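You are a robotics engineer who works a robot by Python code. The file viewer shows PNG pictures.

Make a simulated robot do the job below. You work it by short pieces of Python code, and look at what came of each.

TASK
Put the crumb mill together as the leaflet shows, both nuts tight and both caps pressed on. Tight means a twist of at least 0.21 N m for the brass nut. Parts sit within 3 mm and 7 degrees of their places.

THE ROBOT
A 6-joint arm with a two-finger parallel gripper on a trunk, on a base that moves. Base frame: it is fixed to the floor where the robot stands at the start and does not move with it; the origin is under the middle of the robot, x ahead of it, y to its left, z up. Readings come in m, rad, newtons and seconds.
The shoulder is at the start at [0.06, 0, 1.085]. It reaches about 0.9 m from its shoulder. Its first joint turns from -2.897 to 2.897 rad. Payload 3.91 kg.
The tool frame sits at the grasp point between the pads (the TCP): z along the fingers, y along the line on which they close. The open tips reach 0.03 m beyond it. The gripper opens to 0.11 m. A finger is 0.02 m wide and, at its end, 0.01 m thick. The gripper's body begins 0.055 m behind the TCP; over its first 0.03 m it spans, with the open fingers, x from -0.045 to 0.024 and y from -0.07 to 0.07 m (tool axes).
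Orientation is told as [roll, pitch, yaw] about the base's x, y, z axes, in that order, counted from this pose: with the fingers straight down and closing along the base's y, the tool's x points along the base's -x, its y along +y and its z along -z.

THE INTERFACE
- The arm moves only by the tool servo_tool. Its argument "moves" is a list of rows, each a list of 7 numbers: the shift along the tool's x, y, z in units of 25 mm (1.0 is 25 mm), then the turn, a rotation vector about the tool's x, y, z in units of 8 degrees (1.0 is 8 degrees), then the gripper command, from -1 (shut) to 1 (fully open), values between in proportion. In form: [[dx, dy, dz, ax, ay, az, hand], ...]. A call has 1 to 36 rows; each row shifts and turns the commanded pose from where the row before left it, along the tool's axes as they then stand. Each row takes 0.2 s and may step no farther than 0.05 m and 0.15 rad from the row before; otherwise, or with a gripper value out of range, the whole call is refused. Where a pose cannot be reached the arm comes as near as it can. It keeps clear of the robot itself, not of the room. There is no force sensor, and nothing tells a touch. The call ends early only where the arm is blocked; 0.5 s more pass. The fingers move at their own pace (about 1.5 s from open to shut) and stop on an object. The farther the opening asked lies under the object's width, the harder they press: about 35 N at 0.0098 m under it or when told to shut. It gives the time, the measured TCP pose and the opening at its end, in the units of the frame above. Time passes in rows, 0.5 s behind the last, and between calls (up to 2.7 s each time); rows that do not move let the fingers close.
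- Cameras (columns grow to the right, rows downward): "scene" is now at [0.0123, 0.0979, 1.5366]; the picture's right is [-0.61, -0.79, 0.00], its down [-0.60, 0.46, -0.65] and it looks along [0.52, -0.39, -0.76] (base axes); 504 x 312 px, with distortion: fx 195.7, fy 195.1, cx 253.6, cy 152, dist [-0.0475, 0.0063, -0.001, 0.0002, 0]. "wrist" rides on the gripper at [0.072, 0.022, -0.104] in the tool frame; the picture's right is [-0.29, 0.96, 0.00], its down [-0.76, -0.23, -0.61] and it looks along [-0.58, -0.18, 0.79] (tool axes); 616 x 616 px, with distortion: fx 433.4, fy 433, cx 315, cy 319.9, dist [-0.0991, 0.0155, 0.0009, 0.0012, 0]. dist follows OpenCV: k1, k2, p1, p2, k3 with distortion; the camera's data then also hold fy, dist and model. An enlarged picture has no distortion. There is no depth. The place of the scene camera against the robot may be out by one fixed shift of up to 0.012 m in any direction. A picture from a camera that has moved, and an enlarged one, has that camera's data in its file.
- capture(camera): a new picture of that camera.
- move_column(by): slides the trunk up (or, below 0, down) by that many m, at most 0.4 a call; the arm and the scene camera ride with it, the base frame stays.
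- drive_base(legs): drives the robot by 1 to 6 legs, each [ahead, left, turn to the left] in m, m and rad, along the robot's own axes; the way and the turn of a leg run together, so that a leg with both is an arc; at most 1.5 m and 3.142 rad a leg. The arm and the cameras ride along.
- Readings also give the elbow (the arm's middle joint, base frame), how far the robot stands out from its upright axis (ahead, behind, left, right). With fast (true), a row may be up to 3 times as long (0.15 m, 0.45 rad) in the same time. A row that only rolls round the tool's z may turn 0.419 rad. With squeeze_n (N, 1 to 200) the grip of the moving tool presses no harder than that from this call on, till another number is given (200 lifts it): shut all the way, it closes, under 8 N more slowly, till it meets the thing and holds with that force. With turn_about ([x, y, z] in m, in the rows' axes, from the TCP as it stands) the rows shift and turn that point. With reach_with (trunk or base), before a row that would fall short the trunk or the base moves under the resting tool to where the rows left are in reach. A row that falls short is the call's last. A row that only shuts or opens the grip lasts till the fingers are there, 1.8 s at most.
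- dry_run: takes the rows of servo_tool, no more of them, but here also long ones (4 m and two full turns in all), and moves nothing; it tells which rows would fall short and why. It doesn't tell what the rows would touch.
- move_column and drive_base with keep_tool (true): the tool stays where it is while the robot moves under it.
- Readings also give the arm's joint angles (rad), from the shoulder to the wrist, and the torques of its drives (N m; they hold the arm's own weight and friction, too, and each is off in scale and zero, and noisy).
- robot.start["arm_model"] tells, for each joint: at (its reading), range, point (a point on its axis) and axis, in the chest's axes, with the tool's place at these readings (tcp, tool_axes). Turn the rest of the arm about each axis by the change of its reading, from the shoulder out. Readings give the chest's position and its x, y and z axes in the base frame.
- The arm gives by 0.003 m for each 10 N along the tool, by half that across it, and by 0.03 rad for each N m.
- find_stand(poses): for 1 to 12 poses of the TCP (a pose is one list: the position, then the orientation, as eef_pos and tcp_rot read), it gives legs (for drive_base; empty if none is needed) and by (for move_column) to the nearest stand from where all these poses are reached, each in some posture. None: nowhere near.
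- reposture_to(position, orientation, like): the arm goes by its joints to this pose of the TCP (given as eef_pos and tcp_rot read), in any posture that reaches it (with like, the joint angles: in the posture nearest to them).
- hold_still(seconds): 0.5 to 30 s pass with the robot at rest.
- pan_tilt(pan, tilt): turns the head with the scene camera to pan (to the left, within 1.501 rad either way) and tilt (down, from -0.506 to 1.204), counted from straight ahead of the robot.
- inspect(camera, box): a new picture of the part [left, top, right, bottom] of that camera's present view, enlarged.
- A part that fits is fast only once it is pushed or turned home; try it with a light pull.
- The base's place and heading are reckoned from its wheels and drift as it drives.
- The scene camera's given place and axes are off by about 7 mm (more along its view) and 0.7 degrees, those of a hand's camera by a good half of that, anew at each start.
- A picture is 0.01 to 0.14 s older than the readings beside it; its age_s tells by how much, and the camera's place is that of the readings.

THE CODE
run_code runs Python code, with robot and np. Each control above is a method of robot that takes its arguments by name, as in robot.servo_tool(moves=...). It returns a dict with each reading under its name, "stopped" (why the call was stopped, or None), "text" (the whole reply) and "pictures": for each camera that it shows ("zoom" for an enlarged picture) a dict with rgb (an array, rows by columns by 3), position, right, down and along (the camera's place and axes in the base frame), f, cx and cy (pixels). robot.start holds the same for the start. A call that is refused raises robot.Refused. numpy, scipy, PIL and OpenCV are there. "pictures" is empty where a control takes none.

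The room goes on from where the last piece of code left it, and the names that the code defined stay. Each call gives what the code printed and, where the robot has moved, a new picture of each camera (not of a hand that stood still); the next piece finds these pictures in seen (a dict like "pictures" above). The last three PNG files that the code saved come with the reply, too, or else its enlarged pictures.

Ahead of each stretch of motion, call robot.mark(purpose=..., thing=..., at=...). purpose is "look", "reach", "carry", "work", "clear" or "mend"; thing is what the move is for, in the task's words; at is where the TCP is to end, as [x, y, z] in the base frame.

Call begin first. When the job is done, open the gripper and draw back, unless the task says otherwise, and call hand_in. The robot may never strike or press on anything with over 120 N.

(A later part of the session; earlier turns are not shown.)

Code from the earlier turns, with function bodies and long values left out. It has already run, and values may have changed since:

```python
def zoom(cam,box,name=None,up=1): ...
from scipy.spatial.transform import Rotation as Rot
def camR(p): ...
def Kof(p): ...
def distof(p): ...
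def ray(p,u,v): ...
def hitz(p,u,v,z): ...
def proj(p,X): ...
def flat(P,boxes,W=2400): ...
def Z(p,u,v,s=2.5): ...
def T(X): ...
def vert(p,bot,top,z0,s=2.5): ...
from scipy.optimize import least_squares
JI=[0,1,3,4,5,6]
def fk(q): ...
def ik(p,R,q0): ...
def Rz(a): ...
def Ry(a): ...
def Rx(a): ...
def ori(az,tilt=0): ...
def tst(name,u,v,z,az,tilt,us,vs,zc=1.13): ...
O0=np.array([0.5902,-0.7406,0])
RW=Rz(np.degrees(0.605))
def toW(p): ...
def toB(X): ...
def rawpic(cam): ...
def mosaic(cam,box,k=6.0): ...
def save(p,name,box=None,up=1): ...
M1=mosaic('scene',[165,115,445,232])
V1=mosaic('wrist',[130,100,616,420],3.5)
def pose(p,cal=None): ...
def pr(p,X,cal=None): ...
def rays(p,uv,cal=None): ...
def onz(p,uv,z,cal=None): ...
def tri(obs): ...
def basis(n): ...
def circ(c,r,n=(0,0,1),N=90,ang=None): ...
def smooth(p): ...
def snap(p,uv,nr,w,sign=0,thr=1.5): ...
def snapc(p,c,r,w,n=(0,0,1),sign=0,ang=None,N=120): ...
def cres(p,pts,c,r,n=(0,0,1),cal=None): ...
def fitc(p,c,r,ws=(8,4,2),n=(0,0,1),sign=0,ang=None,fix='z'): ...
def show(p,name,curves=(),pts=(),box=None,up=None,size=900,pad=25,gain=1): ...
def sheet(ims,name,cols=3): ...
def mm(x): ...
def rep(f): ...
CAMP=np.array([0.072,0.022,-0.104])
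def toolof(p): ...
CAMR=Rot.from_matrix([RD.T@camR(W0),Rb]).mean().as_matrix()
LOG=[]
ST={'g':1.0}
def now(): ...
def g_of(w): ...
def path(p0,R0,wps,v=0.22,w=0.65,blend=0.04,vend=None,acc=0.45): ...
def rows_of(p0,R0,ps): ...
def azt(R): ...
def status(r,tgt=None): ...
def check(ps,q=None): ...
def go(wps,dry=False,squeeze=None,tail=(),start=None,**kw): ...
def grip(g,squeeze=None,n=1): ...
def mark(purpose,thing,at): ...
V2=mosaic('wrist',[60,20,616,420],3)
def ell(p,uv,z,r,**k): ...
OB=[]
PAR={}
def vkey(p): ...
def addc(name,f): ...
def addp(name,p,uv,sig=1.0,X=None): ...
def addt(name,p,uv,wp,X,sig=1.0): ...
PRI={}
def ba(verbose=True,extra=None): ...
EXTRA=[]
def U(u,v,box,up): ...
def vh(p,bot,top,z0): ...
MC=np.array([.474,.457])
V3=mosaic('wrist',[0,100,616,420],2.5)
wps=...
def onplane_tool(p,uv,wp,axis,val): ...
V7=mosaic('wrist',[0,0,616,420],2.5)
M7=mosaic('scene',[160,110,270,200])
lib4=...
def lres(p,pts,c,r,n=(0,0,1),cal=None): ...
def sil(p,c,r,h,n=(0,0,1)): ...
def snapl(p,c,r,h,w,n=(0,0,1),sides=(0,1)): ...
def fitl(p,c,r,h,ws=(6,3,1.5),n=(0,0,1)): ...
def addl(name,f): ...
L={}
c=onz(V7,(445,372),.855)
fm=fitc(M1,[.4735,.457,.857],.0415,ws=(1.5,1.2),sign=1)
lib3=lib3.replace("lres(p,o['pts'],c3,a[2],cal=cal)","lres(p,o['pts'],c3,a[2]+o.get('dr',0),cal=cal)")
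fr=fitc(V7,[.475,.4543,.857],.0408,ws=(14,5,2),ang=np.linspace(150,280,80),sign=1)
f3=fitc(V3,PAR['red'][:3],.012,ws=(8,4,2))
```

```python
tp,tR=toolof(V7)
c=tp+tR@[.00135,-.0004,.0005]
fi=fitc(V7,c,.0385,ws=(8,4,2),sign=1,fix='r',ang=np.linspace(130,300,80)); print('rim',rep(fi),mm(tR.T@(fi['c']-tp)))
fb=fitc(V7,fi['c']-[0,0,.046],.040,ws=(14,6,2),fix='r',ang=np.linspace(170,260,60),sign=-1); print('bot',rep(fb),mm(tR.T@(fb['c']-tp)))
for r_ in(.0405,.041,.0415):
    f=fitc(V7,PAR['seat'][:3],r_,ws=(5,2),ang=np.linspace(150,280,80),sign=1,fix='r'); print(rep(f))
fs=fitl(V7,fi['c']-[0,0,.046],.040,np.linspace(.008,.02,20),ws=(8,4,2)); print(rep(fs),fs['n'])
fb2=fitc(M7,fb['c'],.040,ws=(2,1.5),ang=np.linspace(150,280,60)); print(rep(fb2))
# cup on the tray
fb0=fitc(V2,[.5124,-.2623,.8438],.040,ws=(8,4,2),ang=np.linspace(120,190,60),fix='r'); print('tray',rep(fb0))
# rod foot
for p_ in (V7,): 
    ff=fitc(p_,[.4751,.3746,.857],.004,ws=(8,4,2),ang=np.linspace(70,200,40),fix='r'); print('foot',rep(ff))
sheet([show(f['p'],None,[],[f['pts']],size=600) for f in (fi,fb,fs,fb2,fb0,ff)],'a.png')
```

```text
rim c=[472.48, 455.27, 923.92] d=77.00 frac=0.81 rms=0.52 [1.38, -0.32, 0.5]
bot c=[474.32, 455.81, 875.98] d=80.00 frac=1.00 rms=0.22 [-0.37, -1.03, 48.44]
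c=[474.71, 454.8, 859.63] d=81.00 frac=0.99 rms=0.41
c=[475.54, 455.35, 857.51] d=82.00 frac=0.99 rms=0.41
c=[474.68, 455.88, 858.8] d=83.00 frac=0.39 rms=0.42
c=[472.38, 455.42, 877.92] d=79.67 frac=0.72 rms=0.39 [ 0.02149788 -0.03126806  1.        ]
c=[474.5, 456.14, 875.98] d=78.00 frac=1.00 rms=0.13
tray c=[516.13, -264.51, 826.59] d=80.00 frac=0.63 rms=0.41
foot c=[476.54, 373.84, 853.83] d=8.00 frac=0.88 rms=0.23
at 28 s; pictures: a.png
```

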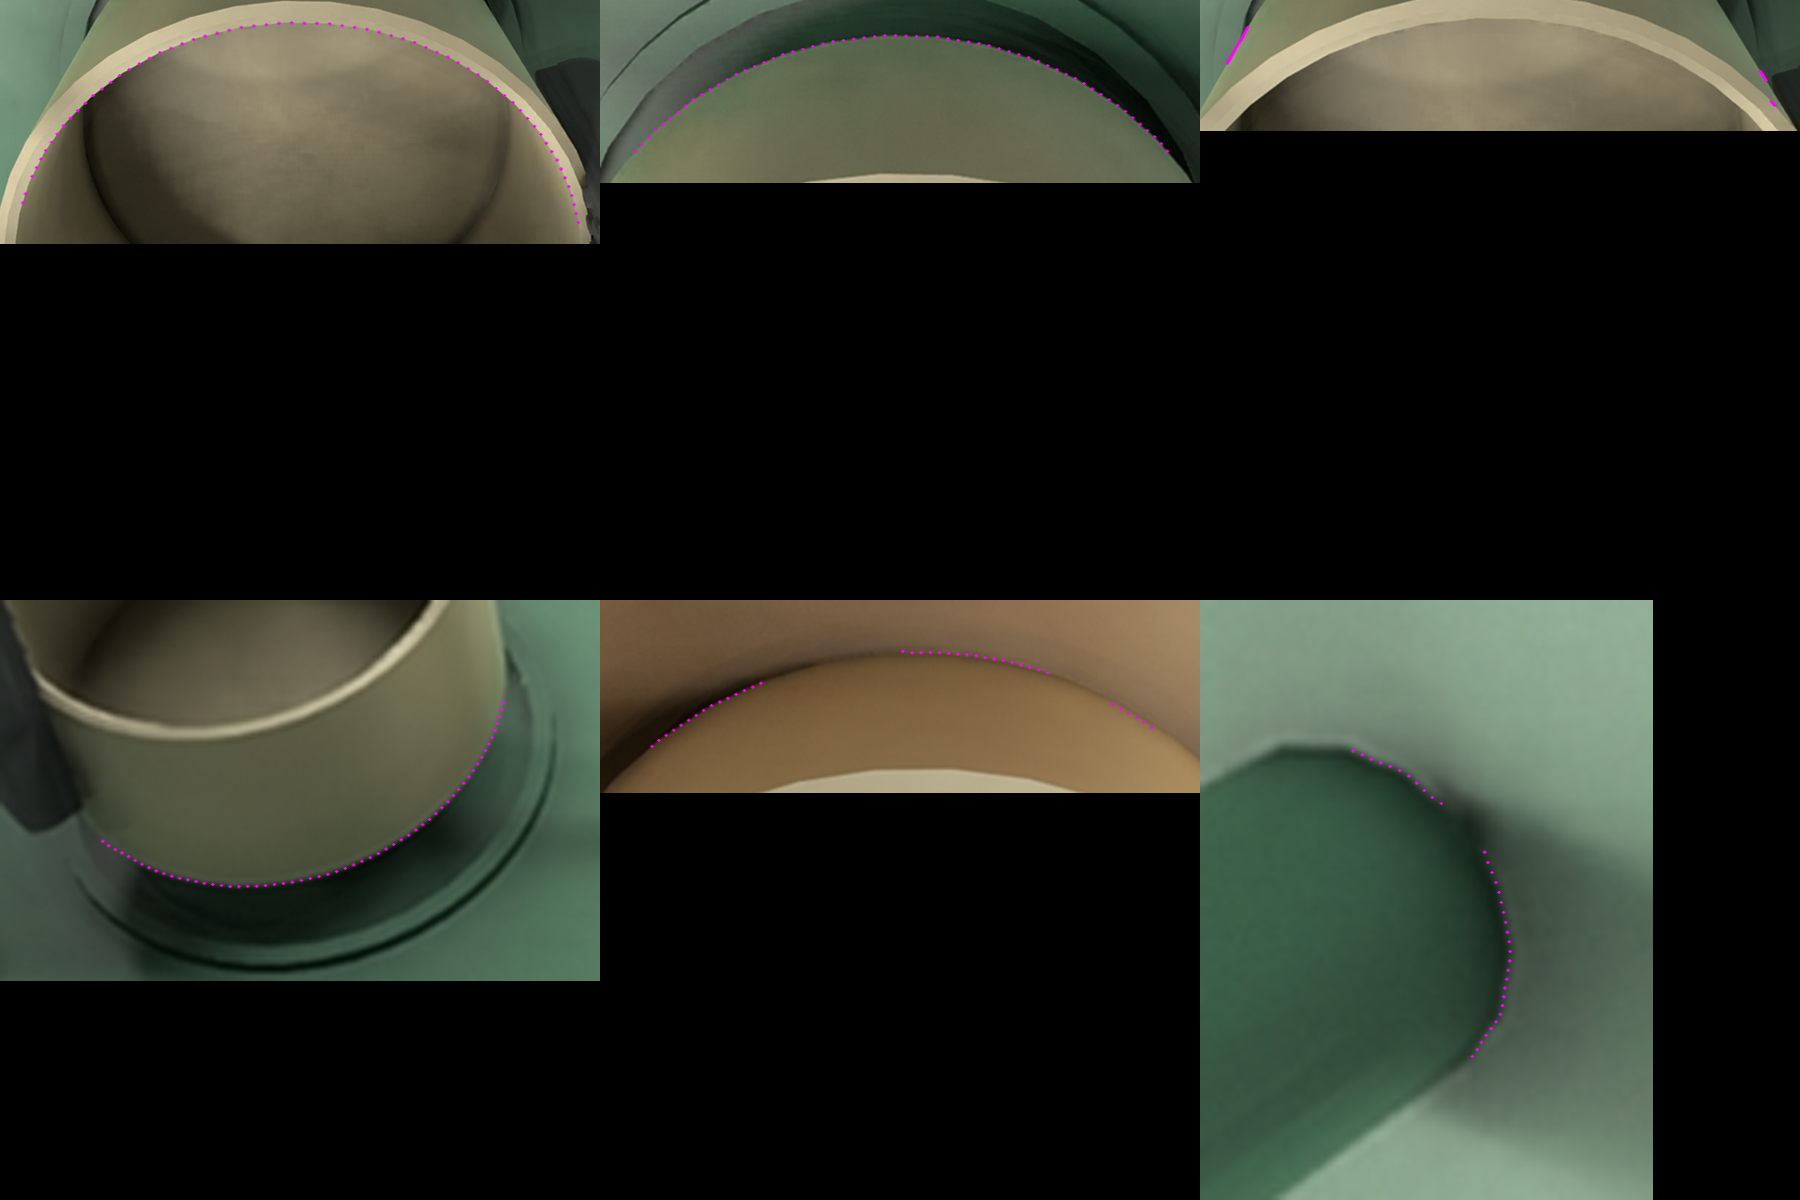

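```python
MC=np.array([.4747,.4549]); Rm=ori(232)
inh=np.array([.00138,-.0003,0])
t=np.r_[MC,.9085]-Rm@inh
p,R=go([(t,Rm,None,.05)])
print('cup foot',mm(p+R@(inh+[0,0,.0465])))
print('fk',mm(RW.T@(np.array(ST['r']['chest position'])-O0)+fk(ST['q'])[0]-p))
```

```text
t=28.8 stop=None tcp=[475.92, 454.93, 908.69] az/tilt/roll=[232.03, -0.13, 0.18] open=78.9 err=[0.6, -1.25, 0.19] [0.21, 0.06, 0.03]
   q [-0.829, 1.122, 0.838, 0.005, 1.178, -0.08] tau [0.82, -23.39, -8.41, 0.11, -0.11, -0.04] eef-tcp [0.52, 0.05, -0.09] chest z 1.0858
cup foot [475.25, 453.83, 862.19]
fk [-0.14, 0.44, 2.18]
at 29 s; pictures: scene, wrist
```

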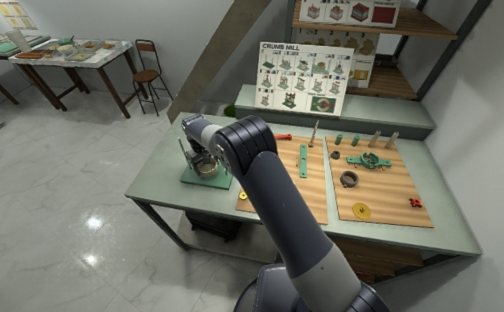

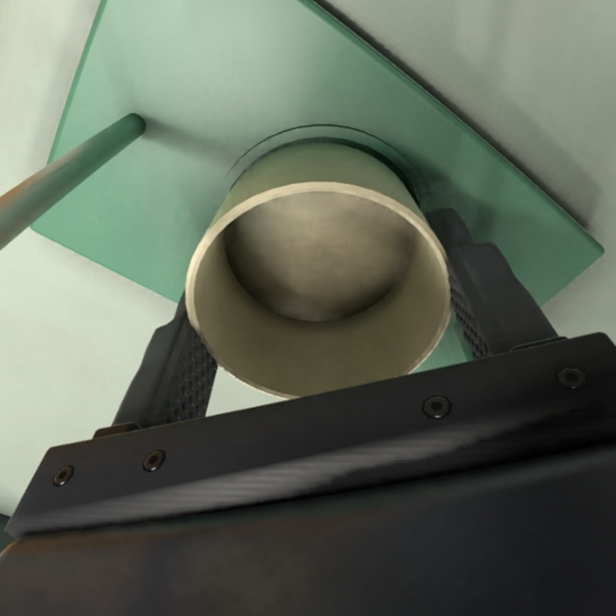

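```python
r=robot.hold_still(seconds=0.6); p,R=status(r,(t,Rm))
V8=mosaic('wrist',[20,80,450,260],4); save(V8,'a.png')
fr=fitc(V8,PAR['seat'][:3],.0405,ws=(5,2),ang=np.linspace(150,280,80),sign=1,fix='r'); print(rep(fr))
fl=fitl(V8,[.4751,.3746,.857],.004,np.linspace(.005,.06,40),ws=(12,5,2)); print(rep(fl),fl['n'])
print('cup foot',mm(p+R@(inh+[0,0,.0465])))
```

```text
t=29.4 stop=None tcp=[475.93, 454.65, 908.74] az/tilt/roll=[232.05, -0.17, 0.19] open=78.9 err=[0.62, -1.52, 0.24] [0.25, 0.05, 0.05]
   q [-0.829, 1.122, 0.84, 0.007, 1.176, -0.082] tau [0.98, -23.33, -8.36, 0.04, -0.1, -0.08] eef-tcp [0.56, 0.05, -0.04] chest z 1.0858
c=[475.09, 454.4, 859.86] d=81.00 frac=0.75 rms=0.44
c=[475.07, 374.54, 857.0] d=7.85 frac=1.00 rms=0.13 [3.64557348e-04 7.22841778e-04 1.00000000e+00]
cup foot [475.28, 453.58, 862.23]
at 29 s; pictures: scene, wrist, a.png
```

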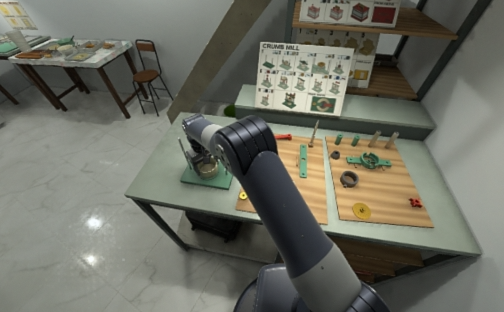

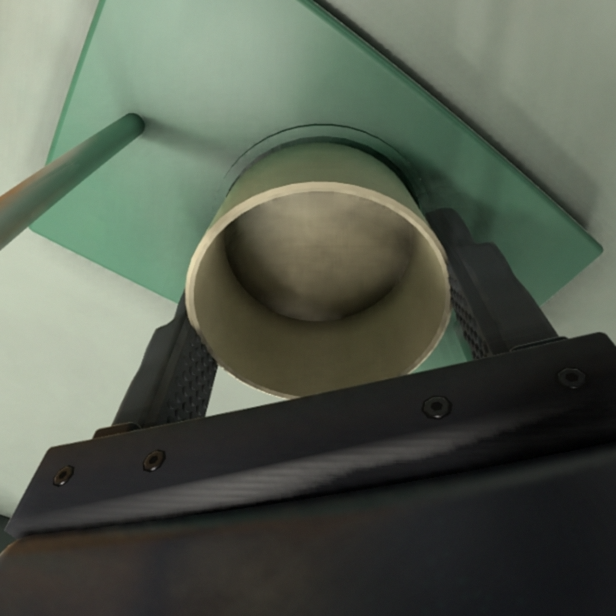

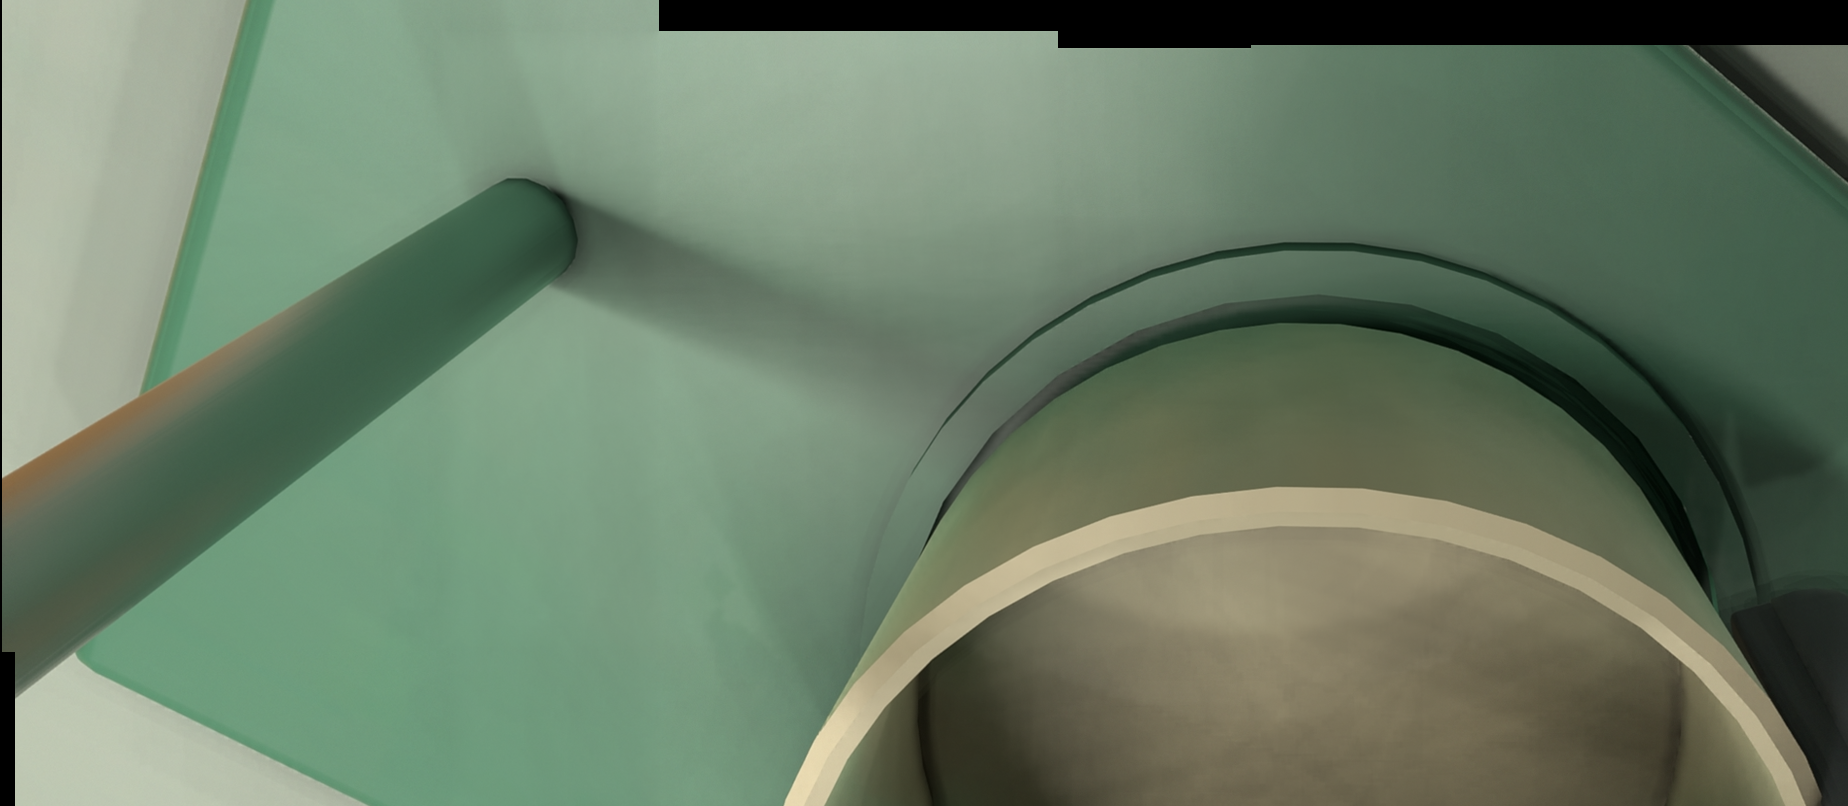

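```python
def compose(C,A,B):  # C * inv(A) * B
    Rr=C[1]@A[1].T; return C[0]+Rr@(B[0]-A[0]),Rr@B[1]
M=[(l[1],l[2]) for l in LOG]
seq=[(toolof(V1),(np.array([.506,-.256,.972]),ori(170)),[0]),(M[0],(np.array([.51247,-.26202,.899]),ori(170)),[1,2]),(M[2],(np.array([.5725,-.2431,.945]),ori(170)),[3]),(M[3],(np.array([.5725,-.2431,.891]),ori(170)),[4,5,6]),(M[6],(np.array([.474,.457,.928]),ori(232)),[7]),(M[7],(t,Rm),[8,9])]
C=toolof(V1)
for A,B,ids in seq:
    C=compose(C,A,B)
    for i in ids: print(i,mm(M[i][0]-C[0]),np.degrees(Rot.from_matrix(M[i][1]@C[1].T).as_rotvec()).round(2),'| vs target',mm(M[i][0]-B[0]),np.degrees(Rot.from_matrix(M[i][1]@B[1].T).as_rotvec()).round(2))
```

```text
0 [0.12, -0.74, -0.5] [ 0.3  -0.15  0.1 ] | vs target [0.12, -0.74, -0.5] [ 0.3  -0.15  0.1 ]
1 [-1.02, -0.35, 1.51] [0.01 0.15 0.25] | vs target [-1.34, -0.01, 2.02] [-0.3   0.3   0.15]
2 [-0.37, -0.29, 1.05] [0.04 0.02 0.13] | vs target [-0.7, 0.05, 1.56] [-0.27  0.17  0.03]
3 [-0.4, -1.62, -0.47] [-0.1   0.01  0.07] | vs target [0.0, -1.44, -1.51] [-0.14 -0.01 -0.06]
4 [1.27, 0.16, -0.27] [-0.3  -0.14 -0.05] | vs target [1.68, 1.88, 0.2] [-0.2  -0.15 -0.11]
5 [1.09, 0.93, 0.13] [ 0.25  0.   -0.01] | vs target [1.5, 2.64, 0.6] [ 0.35 -0.01 -0.08]
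6 [1.06, 0.53, 0.16] [ 0.27  0.06 -0.01] | vs target [1.47, 2.25, 0.63] [ 0.37  0.05 -0.08]
7 [0.31, -0.06, -0.09] [-0.21 -0.19 -0.12] | vs target [-0.92, -0.45, -3.59] [-0.48 -0.24 -0.11]
8 [0.96, -1.36, 0.11] [ 0.   -0.12 -0.09] | vs target [0.6, -1.25, 0.19] [0.21 0.06 0.03]
9 [0.97, -1.64, 0.16] [ 0.04 -0.14 -0.07] | vs target [0.62, -1.52, 0.24] [0.25 0.05 0.05]
at 29 s; pictures: none, as the robot has not moved
```

```python
ST['C']=C
lib5=r'''
def status(r,tgt=None):
    p,R=now(); ST['r']=r; ST['q']=np.array(r['joint angles']); C=ST['C']; LOG.append((r['time'],p,R,{k:v for k,v in r.items() if k not in('pictures','text')},C))
    s=f"t={r['time']} stop={r['stopped']} tcp={mm(p)} az/tilt/roll={[float(x) for x in azt(R)]} open={r['opening']*1000:.1f}"
    s+=f" meas-cmd={mm(p-C[0])} {np.degrees(Rot.from_matrix(R@C[1].T).as_rotvec()).round(2).tolist()}"
    print(s); print('   q',np.array(r['joint angles'])[JI].tolist(),'tau',np.array(r['joint torques'])[JI].tolist(),'chest z',r['chest position'][2])
    return p,R
def go(wps,dry=False,squeeze=None,tail=(),**kw):
    p0,R0=ST['C']; ps=path(p0,R0,wps,**kw); rows=rows_of(p0,R0,ps)
    rows+=[[0,0,0,0,0,0,float(g)] for g in tail]
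    if dry:
        c=check(ps); print(len(rows),'rows'); print(np.array2string(c[np.unique(np.r_[0:len(c):max(1,len(c)//10),len(c)-1])].round(2),suppress_small=True),'max err/step',c[:,6].max().round(2),c[:,7].max().round(2))
        if len(rows)<=36: print(robot.dry_run(moves=rows)['text'])
        return ps
    ex={} if squeeze is None else dict(squeeze_n=squeeze)
    for i in range(0,len(rows),36):
        r=robot.servo_tool(moves=rows[i:i+36],**ex)
        if r['stopped']: print(r['text']); break
    ST['g']=rows[-1][6]; ST['C']=ps[-1][:2]
    if r['stopped']: ST['C']=now(); status(r); raise RuntimeError('stopped')
    return status(r)
def shift(d,v=.05,g=None,**kw): return go([(ST['C'][0]+np.array(d,float),ST['C'][1],g,v)],**kw)
'''
exec(lib5)
p,R=shift([-.0003,.0009,-.0058],v=.02)
print('cup foot',mm(p+R@(inh+[0,0,.0465])))
V9=mosaic('wrist',[180,90,470,420],4); save(V9,'a.png')
M9=mosaic('scene',[175,140,245,195]); save(M9,'b.png',up=2.5)
fi=fitc(V9,p+R@[.00138,-.0003,.0005],.0385,ws=(8,4,2),sign=1,fix='r',ang=np.linspace(130,300,80)); print('rim',rep(fi),mm(R.T@(fi['c']-p)))
```

```text
t=30.0 stop=None tcp=[474.74, 455.52, 903.5] az/tilt/roll=[231.92, -0.16, 0.26] open=78.8 meas-cmd=[0.09, -1.67, 0.73] [0.08, -0.08, -0.2]
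   q [-0.831, 1.129, 0.838, 0.005, 1.169, -0.08] tau [0.39, -22.04, -8.3, -0.03, 0.16, 0.04] chest z 1.0859
cup foot [474.04, 454.49, 857.0]
rim c=[474.14, 454.21, 903.05] d=77.00 frac=0.99 rms=0.38 [1.41, -0.34, 0.45]
at 30 s; pictures: scene, wrist, a.png, b.png
```

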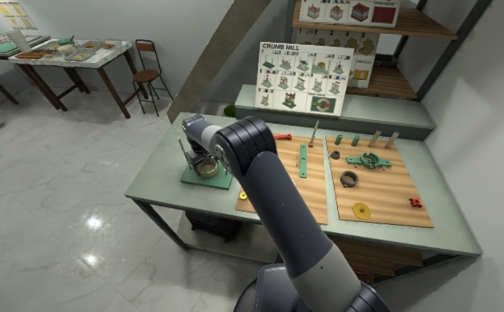

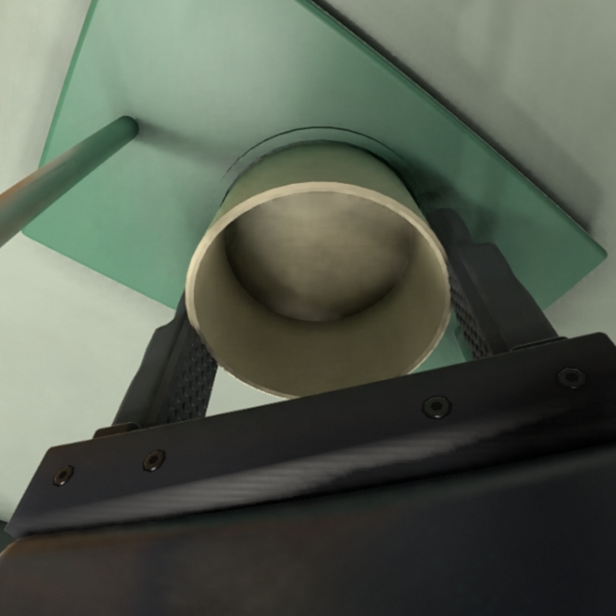

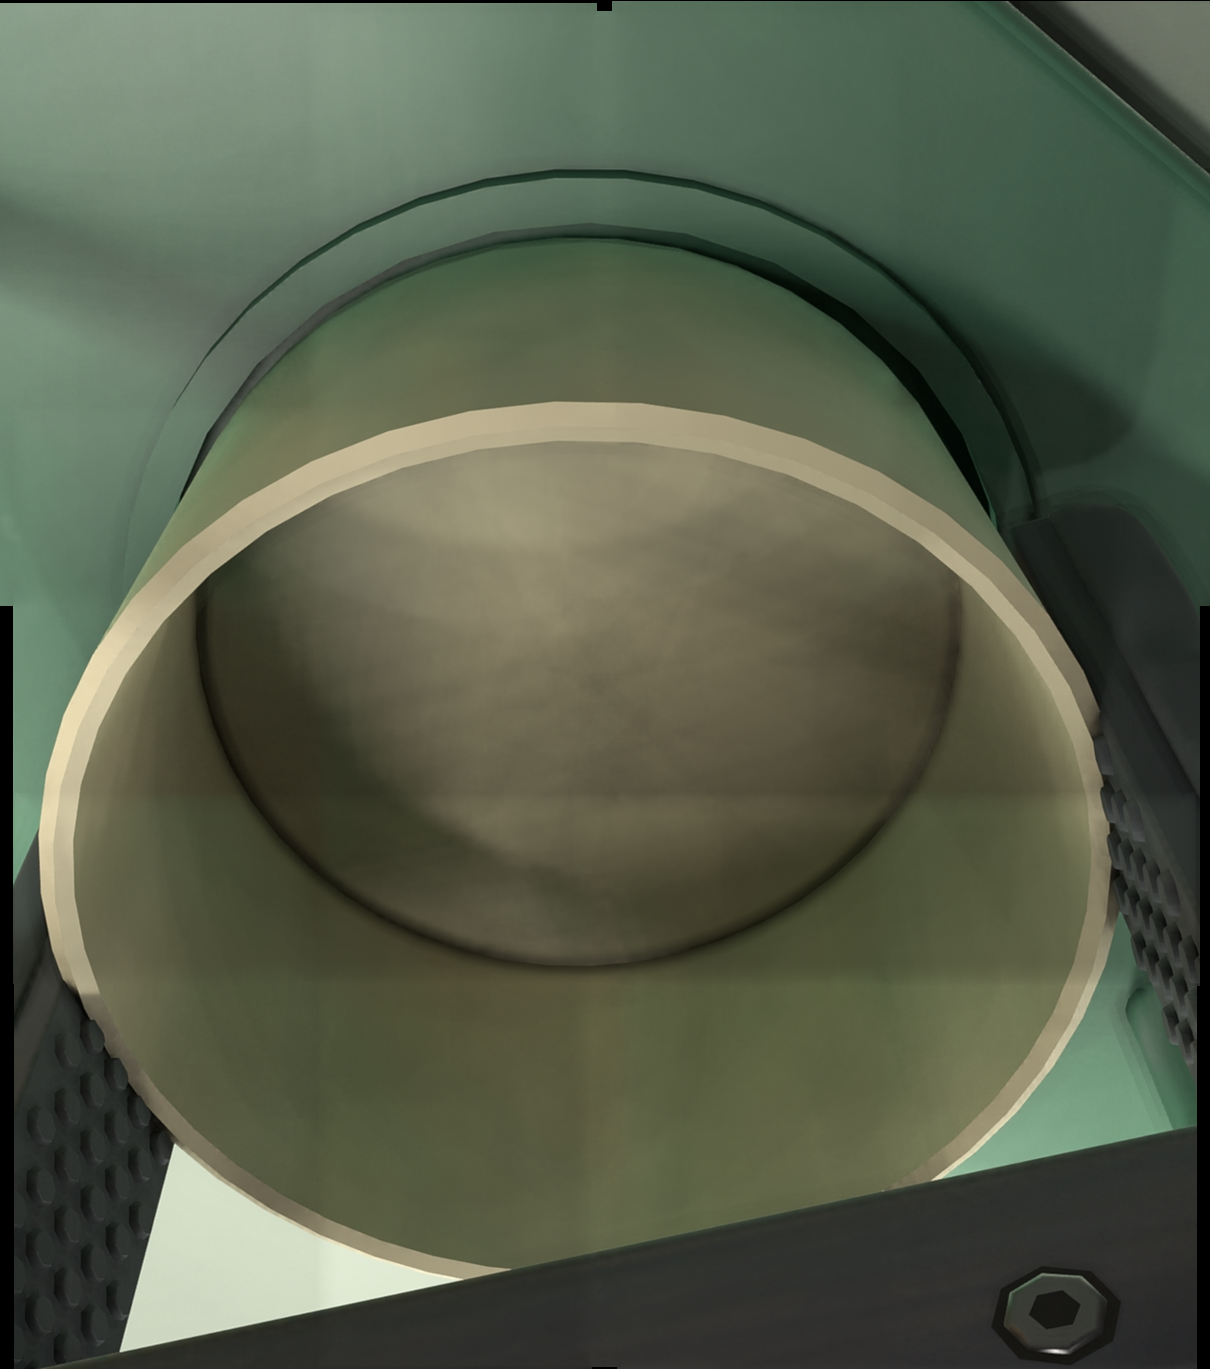

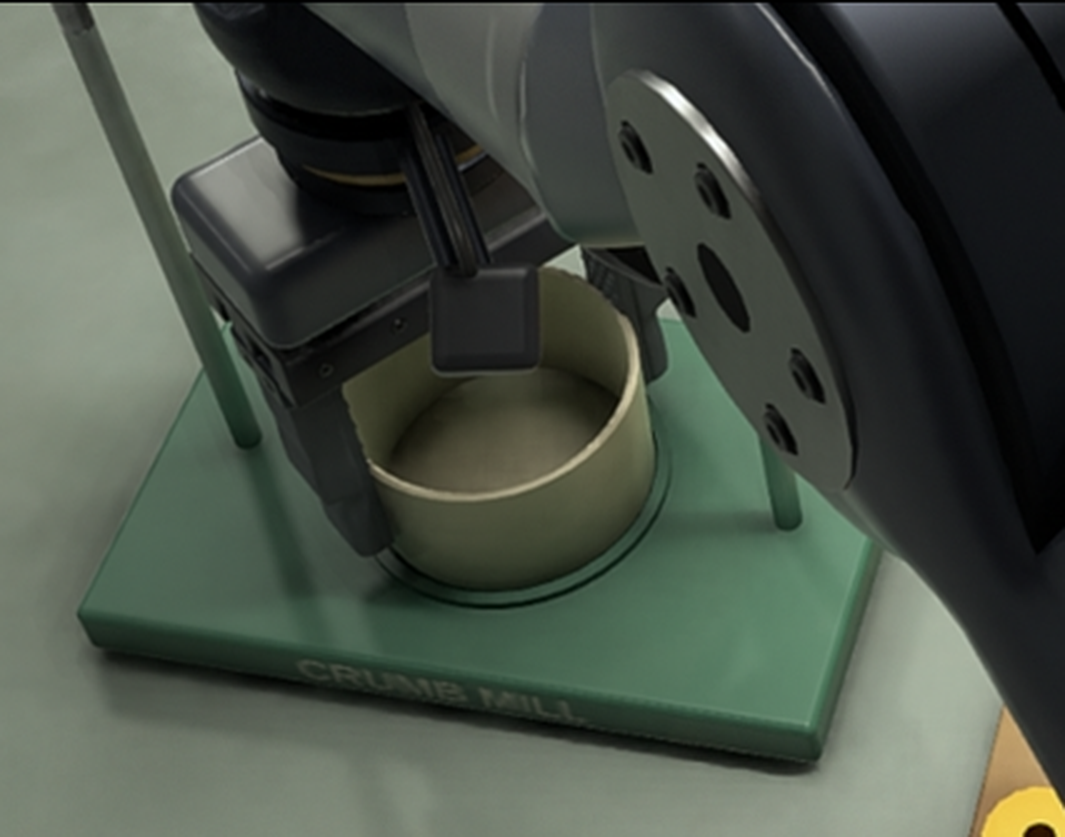

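```python
ZT=.844
b=[980,90];u=950/480
def Ub(x,y): return U(x-950,y,b,u)
PT={}
for n,(bot,top,d) in dict(gs1=((1076,177),(1120,80),.012),gs2=((1279,190),(1331,96),.012),ss1=((1485,205),(1596,35),.01),ss2=((1693,220),(1821,50),.01)).items():
    fb=ell(M1,Ub(*bot),ZT,d,ws=(3,2,1.5),ang=np.linspace(100,230,40))
    B,X=vh(M1,pr(M1,fb['c'])[0],Ub(*top),ZT)
    ft=ell(M1,Ub(*top),X[2],d,ws=(2,1.5)); fh=ell(M1,Ub(*top),X[2],.0048,ws=(1.5,1.2),sign=1)
    print(n,rep(fb),'| top',rep(ft),'| hole',rep(fh)); PT[n]=ft['c']
for n,(bot,top) in dict(cone=((1033,255),(1042,237)),shaft=((885,193),(928,41)),hopper=((690,490),(697,446)),wood=((554,236),(553,204)),crank=((757,153),(753,130)),blue=((569,394),(569,385)),black=((603,268),(603,260)),nutA=((480,502),(479,493)),nutB=((696,345),(696,336)),bush=((566,315),(565,304))).items():
    B,X=vh(M1,bot,top,ZT); print(n,mm(B),mm(X)); PT[n]=X
print('carrier',[mm(onz(M1,uv,.856)) for uv in((1130,276),(1358,295),(1243,286))])
print('bar',[mm(onz(M1,uv,.852)) for uv in((840,199),(839,277),(839,363))])
```

```text
gs1 c=[760.31, -101.14, 844.0] d=23.17 frac=1.00 rms=0.04 | top c=[760.22, -101.13, 900.19] d=24.30 frac=0.93 rms=0.21 | hole c=[760.45, -101.09, 900.19] d=8.22 frac=1.00 rms=0.05
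gs2 c=[766.22, -181.13, 844.0] d=23.24 frac=1.00 rms=0.03 | top c=[766.53, -181.31, 899.84] d=24.36 frac=0.94 rms=0.25 | hole c=[766.81, -181.28, 899.84] d=8.36 frac=1.00 rms=0.04
ss1 c=[772.34, -261.3, 844.0] d=19.88 frac=1.00 rms=0.07 | top c=[774.11, -261.77, 939.76] d=18.93 frac=0.86 rms=0.27 | hole c=[772.91, -260.96, 939.76] d=7.68 frac=1.00 rms=0.10
ss2 c=[778.27, -341.04, 844.0] d=19.74 frac=1.00 rms=0.05 | top c=[779.73, -341.58, 940.0] d=19.15 frac=0.80 rms=0.27 | hole c=[778.61, -340.81, 940.0] d=7.82 frac=1.00 rms=0.13
cone [676.67, -87.0, 844.0] [676.55, -87.29, 865.18]
shaft [722.46, 24.45, 844.0] [722.96, 26.89, 999.55]
hopper [426.63, 149.79, 844.0] [426.65, 150.22, 898.84]
wood [628.18, 278.19, 844.0] [628.04, 278.94, 880.83]
crank [749.54, 128.91, 844.0] [749.83, 135.41, 868.95]
blue [485.68, 240.94, 844.0] [485.67, 241.05, 855.15]
black [603.11, 235.46, 844.0] [603.08, 235.75, 853.46]
nutA [392.44, 283.33, 844.0] [392.41, 283.41, 855.88]
nutB [544.1, 158.18, 844.0] [544.12, 159.15, 854.65]
bush [553.56, 255.26, 844.0] [553.42, 256.08, 857.17]
carrier [[657.56, -151.45, 856.0], [669.41, -312.11, 856.0], [662.9, -231.59, 856.0]]
bar [[701.31, 61.08, 852.0], [620.34, 59.8, 852.0], [541.22, 57.78, 852.0]]
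at 30 s; pictures: none, as the robot has not moved
```

```python
lib6=r'''
def boxpts(x,y,z,s=.005):
    g=[np.linspace(a,b,max(2,int(np.ceil((b-a)/s))+1)) for a,b in(x,y,z)]; P=np.stack(np.meshgrid(*g,indexing='ij'),-1)
    m=np.zeros(P.shape[:3],bool); m[[0,-1]]=1; m[:,[0,-1]]=1; m[:,:,[0,-1]]=1; return P[m]
_t=np.linspace(0,2*np.pi,48,endpoint=False)
_rng=np.random.default_rng(0); _s=_rng.normal(size=(900,3)); _s/=np.linalg.norm(_s,axis=1)[:,None]
GB=dict(body=boxpts((-.028,.03),(-.071,.071),(-.115,-.055)),back=boxpts((-.047,-.02),(-.02,.02),(-.10,-.055)),
 cam=np.vstack([CAMP+boxpts((-.017,.017),(-.017,.017),(-.027,.001))@CAMR.T,boxpts((.04,.08),(.005,.035),(-.14,-.115))]),
 wrist=np.vstack([np.c_[.047*np.cos(_t),.047*np.sin(_t),np.full(48,z)] for z in np.arange(-.17,-.11,.006)]+[_s*.06+[0,0,-.205]]))
FG=np.vstack([boxpts((-.01,.01),(0,.010),(.005,.03),.0025),boxpts((-.0105,.0105),(0,.016),(-.04,.005),.003),boxpts((-.012,.012),(0,.025),(-.06,-.04))])
def cyl_d(P,o):
    x,y,r,z0,z1=o; dr=np.hypot(P[:,0]-x,P[:,1]-y)-r; dz=np.maximum(z0-P[:,2],P[:,2]-z1)
    return np.where((dr<0)&(dz<0),np.maximum(dr,dz),np.hypot(np.maximum(dr,0),np.maximum(dz,0)))
def clear(ps,skip=(),held=None,lim=.02,w=None):
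    res={}; dense=[]
    for a,b in zip([(ST['C'][0],ST['C'][1],ST['g'])]+list(ps[:-1]),ps):
        n=max(1,int(np.linalg.norm(b[0]-a[0])/.012)); rv=Rot.from_matrix(a[1].T@b[1]).as_rotvec()
        dense+=[(a[0]+(b[0]-a[0])*k/n,a[1]@Rot.from_rotvec(rv*k/n).as_matrix(),a[2]+(b[2]-a[2])*k/n) for k in range(1,n+1)]
    if len(ps)==1: dense=list(ps)
    for i,(p,R,g) in enumerate(dense):
        hw=((g+1)*.055 if w is None else w)/2; F=FG+[0,hw,0]; parts=dict(GB,finger=np.vstack([F,F*[1,-1,1]]))
        if held is not None: parts['held']=held
        for pn,Q in parts.items():
            P=p+Q@R.T; lo=P.min(0); hi=P.max(0)
            for on,o in OBS.items():
                if on in skip or (on,pn) in skip: continue
                if o[0]+o[2]+lim<lo[0] or o[0]-o[2]-lim>hi[0] or o[1]+o[2]+lim<lo[1] or o[1]-o[2]-lim>hi[1] or o[4]+lim<lo[2]: continue
                d=cyl_d(P,o).min()
                if d<lim and d<res.get((on,pn),(9,))[0]: res[on,pn]=(d,round(i/len(dense),2))
    print('clearance mm:',{f'{a}/{b}':(round(float(d*1000),1),f) for (a,b),(d,f) in sorted(res.items(),key=lambda x:x[1][0])})
def cylpts(c,r,h,R=np.eye(3)):
    return np.array(c)+np.vstack([np.c_[r*np.cos(_t),r*np.sin(_t),np.full(48,z)] for z in np.linspace(0,h,max(2,int(abs(h)/.005)))])@R.T
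def plan(wps,skip=(),held=None,w=None,**kw):
    ps=go(wps,dry=True,**kw); clear(ps,skip,held,w=w); return ps
'''
exec(lib6)
OBS=dict(table=(.6,0,2,0,ZT),step=(1.9,0,1.04,0,.96),plate=(.4747,.455,.122,0,.857),rodR=(.4751,.3746,.004,0,1.045),rodL=(.4742,.5351,.004,0,1.045),cup=(.4747,.455,.041,0,.903),
 gs1=(.7603,-.1011,.012,0,.900),gs2=(.7664,-.1812,.012,0,.900),ss1=(.7724,-.2612,.01,0,.941),ss2=(.7784,-.341,.01,0,.941),cone=(.6766,-.087,.021,0,.867),shaft=(.7226,.025,.008,0,1.003),
 hopper=(.4266,.150,.06,0,.902),wood=(.628,.2785,.013,0,.882),crank=(.7497,.132,.011,0,.87),crankpin=(.735,.21,.004,0,.895),carrier=(.663,-.2316,.041,0,.876),ring=(.5446,-.1288,.033,0,.873),red=(.4787,-.3729,.022,0,.866),
 blue=(.4857,.241,.009,0,.857),black=(.603,.2355,.009,0,.856),nutA=(.3924,.2834,.015,0,.858),nutB=(.5441,.1586,.015,0,.858),bush=(.5535,.2556,.013,0,.861))
Rg=ori(338,50); G=np.array([.7603,-.1011,.886]); tg=G-Rg@[0,0,.015]; hov=tg-Rg@[0,0,.03]+[0,0,.028]
C=ST['C']; ST['g0']=ST['g']; ST['g']=g_of(.096)
wps=[([C[0][0],C[0][1],.955],C[1],None,.15),([.385,.44,.98],ori(232),None),([.37,.29,1.02],ori(255),g_of(.08)),([.52,.0,1.02],ori(308,25),g_of(.056)),(hov,Rg,None)]
ps=plan(wps,blend=[.02,.05,.08,.08,0]); ST['g']=ST['g0']
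clear([(tg,Rg,g_of(.056))])
```

```text
23 rows
[[-0.83  1.12  0.83  0.01  1.19 -0.08  0.    0.02]
 [-0.85  1.02  0.88  0.    1.24 -0.06  0.    0.06]
 [-0.91  0.82  1.18  0.    1.14 -0.04  0.    0.15]
 [-0.83  0.63  1.45 -0.    1.07 -0.32  0.    0.16]
 [-0.71  0.51  1.59 -0.04  1.06 -0.65  0.    0.16]
 [-0.57  0.48  1.64 -0.16  1.06 -0.96  0.    0.15]
 [-0.42  0.48  1.66 -0.3   1.02 -1.25  0.    0.15]
 [-0.27  0.49  1.66 -0.44  0.92 -1.54  0.    0.14]
 [-0.15  0.57  1.63 -0.61  0.75 -1.73  0.    0.1 ]
 [-0.06  0.72  1.53 -0.85  0.52 -1.74  0.    0.14]
 [ 0.02  0.89  1.38 -1.23  0.32 -1.6   0.    0.21]
 [ 0.06  0.98  1.29 -1.47  0.25 -1.46  0.    0.07]] max err/step 0.0 0.21
every row is in reach
clearance mm: {'rodR/body': (4.3, 0.1), 'cup/finger': (5.4, 0.02), 'rodR/finger': (13.8, 0.11)}
clearance mm: {'gs1/finger': (16.0, 0.0)}
at 30 s; pictures: scene, wrist
```

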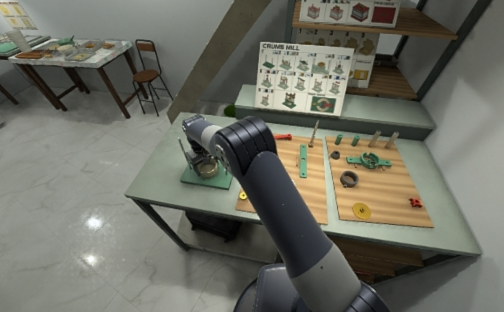

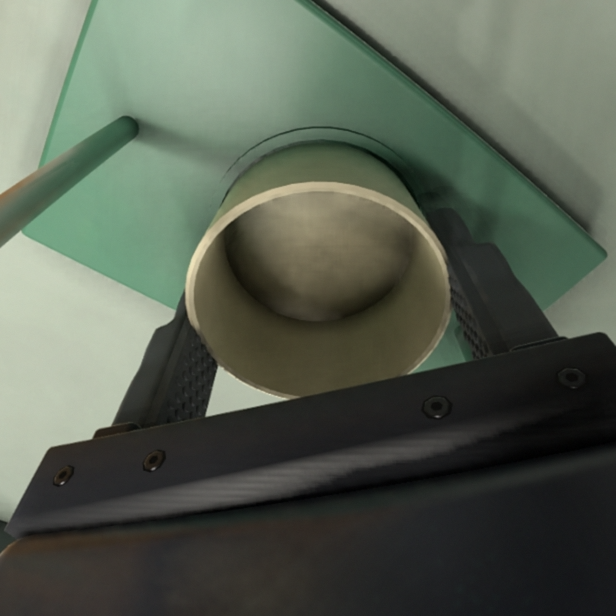

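```python
def release(w,wps,thing,n=1,**kw):
    "open in place, then draw back, all in one call"
    mark('clear',thing,wps[-1][0]); g=g_of(w); ST['g']=g
    p0,R0=ST['C']; ps=path(p0,R0,wps,**kw); rows=[[0,0,0,0,0,0,g]]*n+rows_of(p0,R0,ps)
    r=robot.servo_tool(moves=rows); ST['g']=rows[-1][6]; ST['C']=ps[-1][:2]
    if r['stopped']: print(r['text']); ST['C']=now(); status(r); raise RuntimeError('stopped')
    return status(r)
Rg=ori(335,50); tg=G-Rg@[0,0,.015]; hov=tg-Rg@[0,0,.03]+[0,0,.028]
C=ST['C']
release(.096,[([C[0][0],C[0][1],.955],C[1],None,.15)],'cup',n=2)
V10=mosaic('wrist',[20,0,616,420],2.5)
wps=[([.37,.462,.98],ori(232),None),([.36,.29,1.02],ori(255),g_of(.08)),([.52,.0,1.02],ori(306,25),g_of(.056)),(hov,Rg,None)]
ps=path(*ST['C'],wps,blend=[.04,.08,.08,0]); clear(ps); clear([(tg,Rg,g_of(.056))])
mark('reach','green spacer',tg)
go(wps,blend=[.04,.08,.08,0])
V11=mosaic('wrist',[0,0,616,420],2.5); save(V11,'a.png')
M11=mosaic('scene',[165,115,445,232]); save(M11,'b.png')
```

```text
t=32.0 stop=None tcp=[474.51, 455.92, 955.67] az/tilt/roll=[232.07, 0.04, 0.21] open=95.5 meas-cmd=[-0.15, -1.27, 0.67] [-0.11, 0.01, -0.05]
   q [-0.833, 1.059, 0.808, 0.005, 1.271, -0.077] tau [0.79, -21.68, -9.12, 0.03, 0.1, 0.05] chest z 1.0858
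clearance mm: {'rodR/body': (12.9, 0.03), 'shaft/body': (19.0, 0.97)}
clearance mm: {'gs1/finger': (16.0, 0.0), 'shaft/body': (19.4, 0.0)}
t=37.5 stop=None tcp=[729.06, -86.51, 942.17] az/tilt/roll=[335.13, 49.8, 0.04] open=56.8 meas-cmd=[0.01, 0.02, -0.76] [0.05, 0.19, 0.13]
   q [0.038, 0.983, 1.278, -1.405, 0.304, -1.482] tau [0.73, -21.43, -7.71, -0.38, 0.22, 0.03] chest z 1.0861
at 38 s; pictures: scene, wrist, a.png, b.png
```

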